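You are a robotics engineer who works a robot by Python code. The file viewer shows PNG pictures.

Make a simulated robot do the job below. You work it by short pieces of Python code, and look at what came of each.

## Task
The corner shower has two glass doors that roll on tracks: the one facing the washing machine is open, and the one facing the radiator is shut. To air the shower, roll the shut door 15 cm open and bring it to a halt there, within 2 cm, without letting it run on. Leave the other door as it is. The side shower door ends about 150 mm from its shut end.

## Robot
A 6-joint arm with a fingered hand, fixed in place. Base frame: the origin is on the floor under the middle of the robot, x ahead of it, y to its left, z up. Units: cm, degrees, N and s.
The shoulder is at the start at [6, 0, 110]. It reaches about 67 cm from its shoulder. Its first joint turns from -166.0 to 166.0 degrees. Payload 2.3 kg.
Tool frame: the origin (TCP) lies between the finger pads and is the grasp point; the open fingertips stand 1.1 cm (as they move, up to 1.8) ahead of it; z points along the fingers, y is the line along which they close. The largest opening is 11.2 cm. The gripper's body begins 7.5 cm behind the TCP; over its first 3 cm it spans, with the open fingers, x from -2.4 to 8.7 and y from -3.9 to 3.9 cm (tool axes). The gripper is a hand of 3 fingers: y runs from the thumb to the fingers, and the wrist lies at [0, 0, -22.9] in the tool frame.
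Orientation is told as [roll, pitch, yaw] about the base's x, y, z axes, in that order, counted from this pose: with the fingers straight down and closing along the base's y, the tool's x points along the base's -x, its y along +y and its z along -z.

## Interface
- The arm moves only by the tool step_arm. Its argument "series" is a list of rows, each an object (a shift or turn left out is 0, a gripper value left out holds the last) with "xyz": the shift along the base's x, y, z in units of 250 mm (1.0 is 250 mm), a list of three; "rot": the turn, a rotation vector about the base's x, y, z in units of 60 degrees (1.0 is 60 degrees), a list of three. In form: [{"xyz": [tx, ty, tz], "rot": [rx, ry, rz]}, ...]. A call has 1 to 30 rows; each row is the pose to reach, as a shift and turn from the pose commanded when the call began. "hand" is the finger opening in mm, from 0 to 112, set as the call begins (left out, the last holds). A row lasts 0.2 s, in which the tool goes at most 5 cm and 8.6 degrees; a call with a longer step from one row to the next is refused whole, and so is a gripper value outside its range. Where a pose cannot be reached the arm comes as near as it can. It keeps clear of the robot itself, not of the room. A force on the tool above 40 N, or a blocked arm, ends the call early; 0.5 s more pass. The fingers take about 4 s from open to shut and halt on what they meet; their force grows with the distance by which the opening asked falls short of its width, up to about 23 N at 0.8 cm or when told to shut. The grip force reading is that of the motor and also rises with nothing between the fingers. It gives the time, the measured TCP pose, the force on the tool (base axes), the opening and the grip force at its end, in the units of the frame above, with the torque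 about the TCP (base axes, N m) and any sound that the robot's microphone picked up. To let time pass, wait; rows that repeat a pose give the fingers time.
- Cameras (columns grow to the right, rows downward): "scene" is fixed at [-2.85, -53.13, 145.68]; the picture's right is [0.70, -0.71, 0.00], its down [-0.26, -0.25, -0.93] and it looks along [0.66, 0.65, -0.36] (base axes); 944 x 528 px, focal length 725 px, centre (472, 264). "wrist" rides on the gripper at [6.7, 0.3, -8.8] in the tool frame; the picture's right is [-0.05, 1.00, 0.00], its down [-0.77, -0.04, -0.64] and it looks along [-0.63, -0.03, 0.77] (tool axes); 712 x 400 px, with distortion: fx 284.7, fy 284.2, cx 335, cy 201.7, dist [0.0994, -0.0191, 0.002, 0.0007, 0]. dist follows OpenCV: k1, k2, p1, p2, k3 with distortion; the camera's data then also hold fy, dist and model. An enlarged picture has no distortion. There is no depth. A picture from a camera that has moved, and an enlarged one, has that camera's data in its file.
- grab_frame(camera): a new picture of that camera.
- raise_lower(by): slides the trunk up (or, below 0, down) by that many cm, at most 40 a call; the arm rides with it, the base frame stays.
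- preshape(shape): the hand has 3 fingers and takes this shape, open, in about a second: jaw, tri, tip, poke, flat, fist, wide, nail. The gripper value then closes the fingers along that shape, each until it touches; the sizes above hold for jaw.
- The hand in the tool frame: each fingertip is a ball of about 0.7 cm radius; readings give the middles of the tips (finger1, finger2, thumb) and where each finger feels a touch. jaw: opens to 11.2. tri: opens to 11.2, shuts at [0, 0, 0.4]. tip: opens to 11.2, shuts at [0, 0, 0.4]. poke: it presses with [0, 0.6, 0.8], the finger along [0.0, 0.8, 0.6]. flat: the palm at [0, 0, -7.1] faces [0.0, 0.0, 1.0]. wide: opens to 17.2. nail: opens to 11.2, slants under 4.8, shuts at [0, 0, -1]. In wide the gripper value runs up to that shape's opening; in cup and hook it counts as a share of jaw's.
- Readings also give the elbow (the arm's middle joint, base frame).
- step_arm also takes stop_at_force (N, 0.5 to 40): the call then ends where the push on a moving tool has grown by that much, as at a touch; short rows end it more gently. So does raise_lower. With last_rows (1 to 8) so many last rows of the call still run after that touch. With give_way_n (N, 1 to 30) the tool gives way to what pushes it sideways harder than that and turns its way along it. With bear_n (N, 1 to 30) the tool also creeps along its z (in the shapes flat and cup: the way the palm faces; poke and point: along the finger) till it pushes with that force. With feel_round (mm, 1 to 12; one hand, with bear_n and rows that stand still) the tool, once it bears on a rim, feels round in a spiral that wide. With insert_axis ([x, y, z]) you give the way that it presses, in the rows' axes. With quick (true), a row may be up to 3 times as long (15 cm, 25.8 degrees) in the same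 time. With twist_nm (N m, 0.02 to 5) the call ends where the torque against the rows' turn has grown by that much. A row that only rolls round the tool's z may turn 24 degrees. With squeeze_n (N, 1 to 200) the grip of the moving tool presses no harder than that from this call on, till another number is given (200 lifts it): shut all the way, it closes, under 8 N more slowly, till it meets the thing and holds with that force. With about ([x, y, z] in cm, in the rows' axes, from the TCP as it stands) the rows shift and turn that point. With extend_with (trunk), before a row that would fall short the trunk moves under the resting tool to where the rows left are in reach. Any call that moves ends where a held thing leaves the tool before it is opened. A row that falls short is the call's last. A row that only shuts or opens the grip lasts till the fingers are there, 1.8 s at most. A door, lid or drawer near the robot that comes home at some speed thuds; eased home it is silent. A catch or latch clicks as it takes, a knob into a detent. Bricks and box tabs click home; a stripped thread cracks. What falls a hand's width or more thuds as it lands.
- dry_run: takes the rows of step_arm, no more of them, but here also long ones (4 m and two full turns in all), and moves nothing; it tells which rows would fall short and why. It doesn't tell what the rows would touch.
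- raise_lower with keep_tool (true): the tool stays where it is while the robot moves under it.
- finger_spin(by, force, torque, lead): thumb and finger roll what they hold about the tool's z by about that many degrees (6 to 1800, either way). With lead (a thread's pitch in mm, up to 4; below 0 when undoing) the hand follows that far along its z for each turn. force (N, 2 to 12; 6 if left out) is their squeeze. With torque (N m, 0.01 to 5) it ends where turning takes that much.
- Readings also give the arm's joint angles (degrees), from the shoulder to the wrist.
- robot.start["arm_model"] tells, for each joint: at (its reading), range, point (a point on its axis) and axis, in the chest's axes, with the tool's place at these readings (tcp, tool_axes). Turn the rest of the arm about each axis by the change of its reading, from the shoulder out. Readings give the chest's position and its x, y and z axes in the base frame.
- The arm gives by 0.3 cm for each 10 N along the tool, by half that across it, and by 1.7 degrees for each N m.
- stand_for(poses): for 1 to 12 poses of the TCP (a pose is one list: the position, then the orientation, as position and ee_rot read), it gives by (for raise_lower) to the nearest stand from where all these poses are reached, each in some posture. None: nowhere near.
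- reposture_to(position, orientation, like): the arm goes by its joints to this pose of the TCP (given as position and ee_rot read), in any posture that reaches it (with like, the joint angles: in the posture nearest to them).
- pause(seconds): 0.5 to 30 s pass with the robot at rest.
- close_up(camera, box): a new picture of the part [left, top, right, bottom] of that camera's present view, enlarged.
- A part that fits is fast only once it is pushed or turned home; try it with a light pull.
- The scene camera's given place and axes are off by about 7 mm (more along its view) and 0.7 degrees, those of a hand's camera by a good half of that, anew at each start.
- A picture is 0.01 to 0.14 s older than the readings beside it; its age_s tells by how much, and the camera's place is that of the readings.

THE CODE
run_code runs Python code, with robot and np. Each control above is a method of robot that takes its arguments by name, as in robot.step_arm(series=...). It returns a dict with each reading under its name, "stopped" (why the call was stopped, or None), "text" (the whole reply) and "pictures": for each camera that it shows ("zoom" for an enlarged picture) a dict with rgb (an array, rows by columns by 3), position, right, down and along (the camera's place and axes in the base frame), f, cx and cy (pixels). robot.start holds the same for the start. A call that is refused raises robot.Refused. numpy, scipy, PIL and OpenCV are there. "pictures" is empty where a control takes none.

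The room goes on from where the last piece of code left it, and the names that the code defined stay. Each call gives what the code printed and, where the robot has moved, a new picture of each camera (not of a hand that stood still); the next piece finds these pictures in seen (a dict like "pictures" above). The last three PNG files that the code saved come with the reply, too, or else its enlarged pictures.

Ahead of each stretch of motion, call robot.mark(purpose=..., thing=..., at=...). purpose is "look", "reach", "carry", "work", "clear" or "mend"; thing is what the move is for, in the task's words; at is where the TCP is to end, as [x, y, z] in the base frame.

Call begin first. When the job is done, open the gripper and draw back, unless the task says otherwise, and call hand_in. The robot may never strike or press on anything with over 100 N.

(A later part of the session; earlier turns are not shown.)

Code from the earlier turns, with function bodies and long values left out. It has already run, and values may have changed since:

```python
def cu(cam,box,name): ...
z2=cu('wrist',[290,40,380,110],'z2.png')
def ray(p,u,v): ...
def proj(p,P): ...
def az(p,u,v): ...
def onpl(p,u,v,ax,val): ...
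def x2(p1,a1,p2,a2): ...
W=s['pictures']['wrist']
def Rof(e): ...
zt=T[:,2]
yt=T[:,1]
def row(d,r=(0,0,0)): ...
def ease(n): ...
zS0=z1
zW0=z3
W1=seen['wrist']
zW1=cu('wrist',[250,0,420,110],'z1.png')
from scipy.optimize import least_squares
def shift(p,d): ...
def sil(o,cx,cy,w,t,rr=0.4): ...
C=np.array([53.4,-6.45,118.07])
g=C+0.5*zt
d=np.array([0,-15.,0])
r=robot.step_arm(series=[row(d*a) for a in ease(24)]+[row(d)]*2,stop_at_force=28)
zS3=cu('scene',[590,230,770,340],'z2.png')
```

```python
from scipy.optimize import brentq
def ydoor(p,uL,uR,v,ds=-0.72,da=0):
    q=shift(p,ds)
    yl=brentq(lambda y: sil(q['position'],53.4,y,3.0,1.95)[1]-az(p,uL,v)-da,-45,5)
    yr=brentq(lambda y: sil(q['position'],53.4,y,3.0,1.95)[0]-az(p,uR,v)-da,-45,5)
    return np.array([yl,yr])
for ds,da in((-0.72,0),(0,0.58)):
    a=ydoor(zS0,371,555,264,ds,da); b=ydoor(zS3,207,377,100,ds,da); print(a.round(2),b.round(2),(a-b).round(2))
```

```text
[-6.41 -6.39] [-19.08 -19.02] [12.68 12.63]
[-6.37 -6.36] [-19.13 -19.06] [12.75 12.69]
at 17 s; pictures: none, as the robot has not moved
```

```python
d2=np.array([0,-2.3,0])
robot.mark(purpose='work',thing='shut shower door',at=(g+d+d2).tolist())
r=robot.step_arm(series=[row(d2*a) for a in ease(7)]+[row(d2)]*2,stop_at_force=28)
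print(r['text'])
zS4=cu('scene',[590,230,770,340],'z2.png')
```

```text
time_s: 19.2
position: [53.76, -24.16, 117.87]
ee_rot: [-83.4, -89.8, 22.7]
wrist_force: [5.1, 5.3, 1.8]
mean force: [5.04, 5.1, 2.0]
moment: [0.03, -0.04, -0.43]
grip_width: 1.52
grip_force: 16.1
shape: jaw
fingertips: [[1.01, 0.66, 0.2], [-1.06, 0.75, 0.2], [-0.02, -1.24, 0.2]]
touch: [[1.02, 1.28, -0.71], [-1.01, 1.32, -0.68], [-0.01, -0.87, 0.24]]
joint angles: [6.9, 39.5, 0.0, 80.2, -128.9, 69.4, 16.0]
elbow: [22.67, -2.33, 125.73]
joints allow a turn about the tool's z of: [150.0, -190.0]
trunk travel left (down, up): [-45.5, 13.5]
chest position: [0.11, 0.22, 110.01]
chest axes: [[1.0, 0.0, -0.0009], [0.0, 1.0, -0.0024], [0.0009, 0.0024, 1.0]]
{'position': array([ -2.85, -53.13, 145.68]), 'right': array([ 0.7028, -0.7114,  0.    ]), 'down': array([-0.2581, -0.2549, -0.9319]), 'along': array([ 0.6629,  0.6549, -0.3628]), 'f': 3481.6, 'cx': -526.4, 'cy': 163.2, 'age_s': 0.073} (528, 944, 3)
at 19 s; pictures: scene, wrist, z2.png
```

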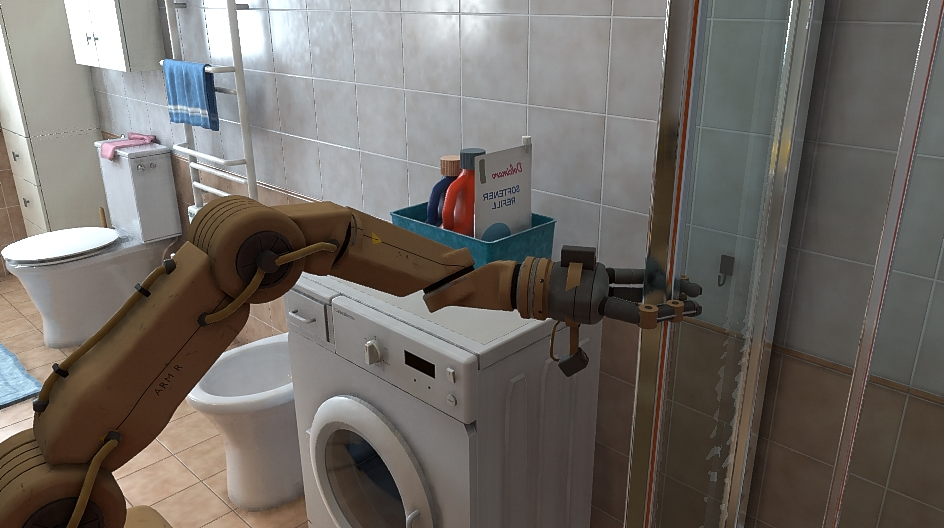

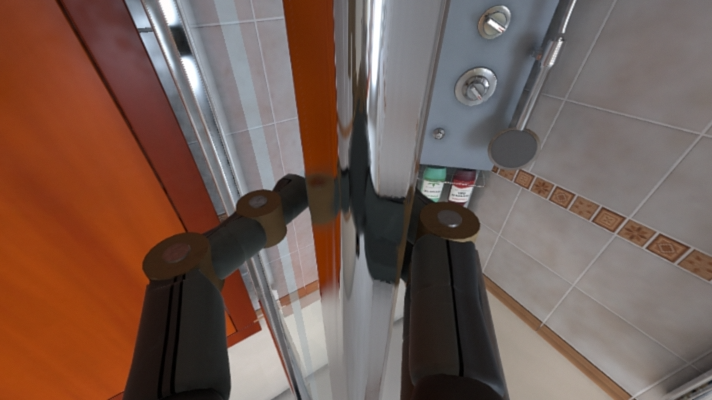

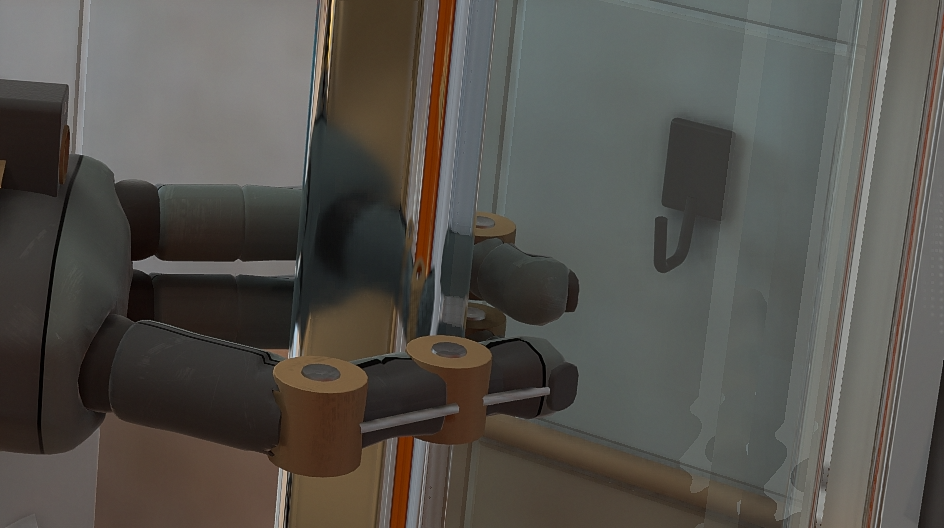

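```python
for ds,da in((-0.72,0),(0,0.58)):
    a=ydoor(zS0,371,555,264,ds,da); b=ydoor(zS4,310,487,100,ds,da); print(a.round(2),b.round(2),(a-b).round(2))
# retreat: back along fingers, then curve away from the door plane
def bez(P,t): 
    P=[np.array(p,float) for p in P]
    while len(P)>1: P=[(1-t)*a+t*b for a,b in zip(P,P[1:])]
    return P[0]
ctrl=[(0,0,0),-10*zt,(-14,12,0)]
back=[bez(ctrl,a) for a in ease(12)]
pc=np.array(r['position'])
for b in back:
    f=pc+b+4.2*yt+0.4*zt; t=pc+b-4.2*yt+0.4*zt
    print(f[:2].round(1),t[:2].round(1),round(np.linalg.norm(f[:2]-[54.4,-19.9])-0.8,1))
print(robot.dry_run(series=[row(b) for b in back])['text'])
```

```text
[-6.41 -6.39] [-21.36 -21.32] [14.95 14.93]
[-6.37 -6.36] [-21.41 -21.36] [15.04 15.  ]
[ 57.4 -22.1] [ 50.1 -26.3] 2.9
[ 56.8 -21.2] [ 49.6 -25.4] 1.9
[ 55.9 -19.8] [ 48.7 -24. ] 0.7
[ 54.7 -18.3] [ 47.5 -22.5] 0.9
[ 53.3 -16.6] [ 46.  -20.8] 2.6
[ 51.6 -15.1] [ 44.3 -19.3] 4.8
[ 49.8 -13.7] [ 42.5 -17.9] 6.9
[ 48.  -12.5] [ 40.7 -16.7] 9.0
[ 46.3 -11.6] [ 39.  -15.8] 10.8
[ 44.9 -10.9] [ 37.6 -15.1] 12.3
[ 43.9 -10.5] [ 36.7 -14.7] 13.2
[ 43.6 -10.4] [ 36.3 -14.6] 13.6
every row is in reach
fingertips at the last pose, as now bent (base frame): [[40.3, -12.1, 116.9], [40.3, -12.1, 118.9], [38.6, -13.0, 117.9]]
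at 19 s; pictures: scene, wrist
```

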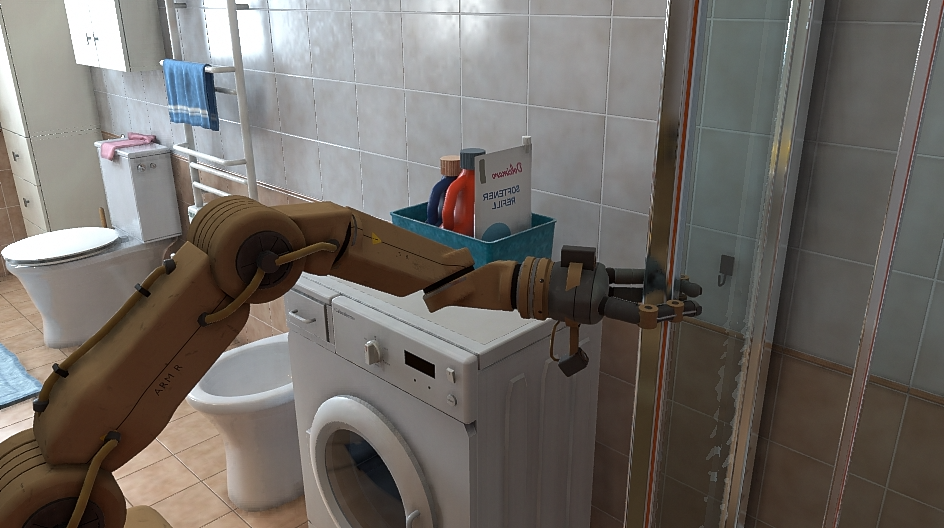

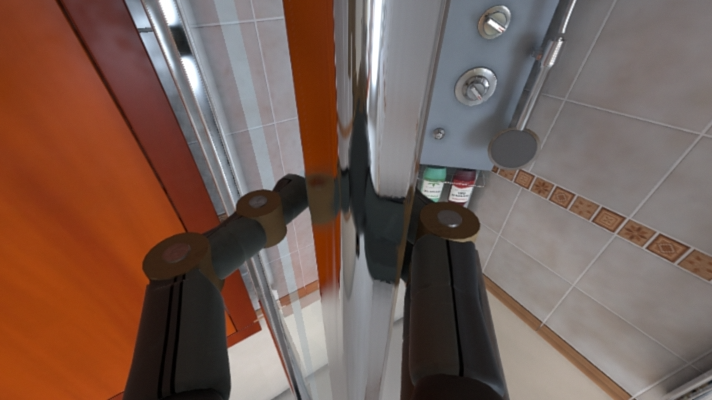

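```python
ctrl=[(0,0,0),(-1.5,11,0),(-13,13,0)]
back=[bez(ctrl,a) for a in ease(12)]
print(robot.dry_run(series=[row(b) for b in back])['text'])
robot.mark(purpose='clear',thing='shower door',at=(pc+back[-1]).tolist())
r=robot.step_arm(series=[row((0,0,0))],hand=75)
print(r['text'])
if r['grip_width']>6 and np.linalg.norm(r['wrist_force'])<4:
    r=robot.step_arm(series=[row(b) for b in back])
    print(r['text'])
zS5=cu('scene',[590,230,770,340],'z2.png')
```

```text
every row is in reach
fingertips at the last pose, as now bent (base frame): [[41.3, -11.1, 116.9], [41.3, -11.1, 118.9], [39.6, -12.0, 117.9]]
time_s: 21.4
position: [53.59, -24.1, 117.81]
ee_rot: [-98.3, -89.8, 37.8]
wrist_force: [-0.3, 0.2, -1.3]
mean force: [1.52, 0.47, 0.66]
moment: [-0.01, 0.0, -0.02]
grip_width: 7.36
grip_force: 0.1
shape: jaw
fingertips: [[0.92, 4.41, 0.49], [-1.09, 4.37, 0.43], [0.0, -4.46, 0.41]]
joint angles: [6.7, 39.4, 0.0, 80.5, -129.1, 69.7, 16.0]
elbow: [22.67, -2.33, 125.73]
joints allow a turn about the tool's z of: [150.0, -190.0]
trunk travel left (down, up): [-45.5, 13.5]
chest position: [-0.02, 0.19, 110.08]
chest axes: [[1.0, 0.0, 0.0002], [0.0, 1.0, -0.0009], [-0.0002, 0.0009, 1.0]]
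time_s: 24.2
position: [40.43, -11.46, 117.94]
ee_rot: [-117.9, -89.8, 57.7]
wrist_force: [-0.1, -0.4, 0.3]
moment: [0.01, -0.02, 0.0]
grip_width: 7.38
grip_force: 0.1
shape: jaw
fingertips: [[0.92, 4.41, 0.49], [-1.09, 4.37, 0.43], [0.0, -4.46, 0.41]]
joint angles: [-19.9, 13.6, 0.0, 124.3, -128.4, 100.3, 17.2]
elbow: [13.65, 3.1, 131.5]
joints allow a turn about the tool's z of: [150.0, -190.0]
trunk travel left (down, up): [-45.5, 13.5]
chest position: [-0.06, 0.23, 110.08]
chest axes: [[1.0, 0.0, 0.0005], [0.0, 1.0, -0.0013], [-0.0005, 0.0013, 1.0]]
{'position': array([ -2.85, -53.13, 145.68]), 'right': array([ 0.7028, -0.7114,  0.    ]), 'down': array([-0.2581, -0.2549, -0.9319]), 'along': array([ 0.6629,  0.6549, -0.3628]), 'f': 3481.6, 'cx': -526.4, 'cy': 163.2, 'age_s': 0.083} (528, 944, 3)
at 24 s; pictures: scene, wrist, z2.png
```

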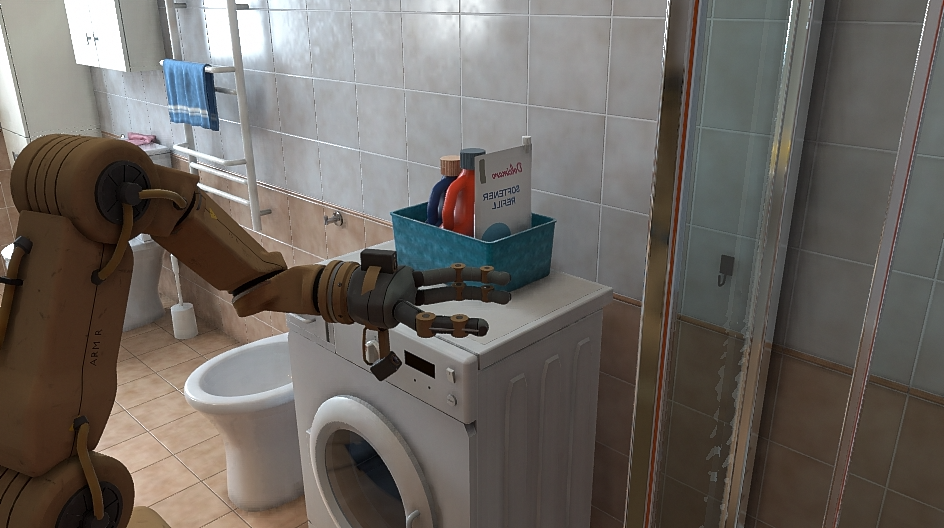

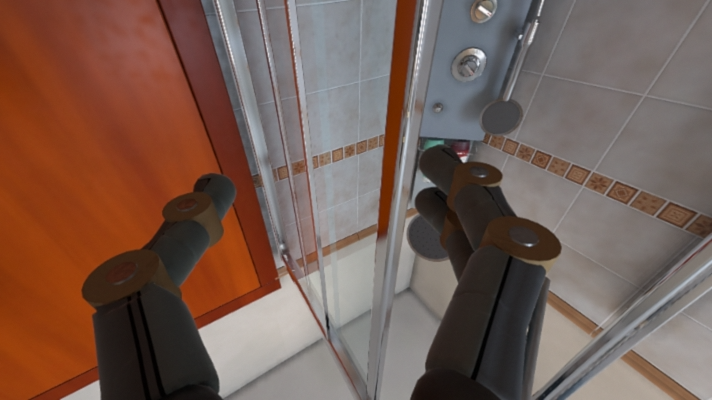

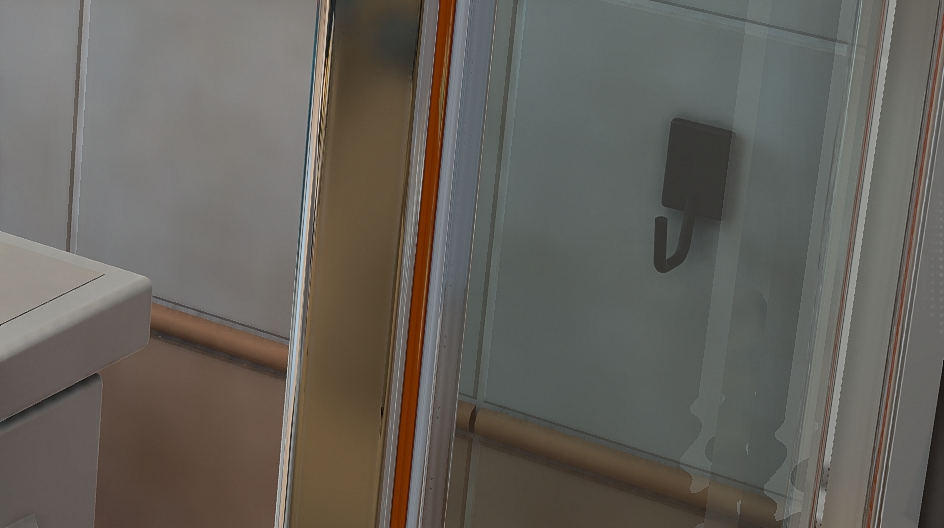

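Request:
hand_in()

```text
Handed in.
```

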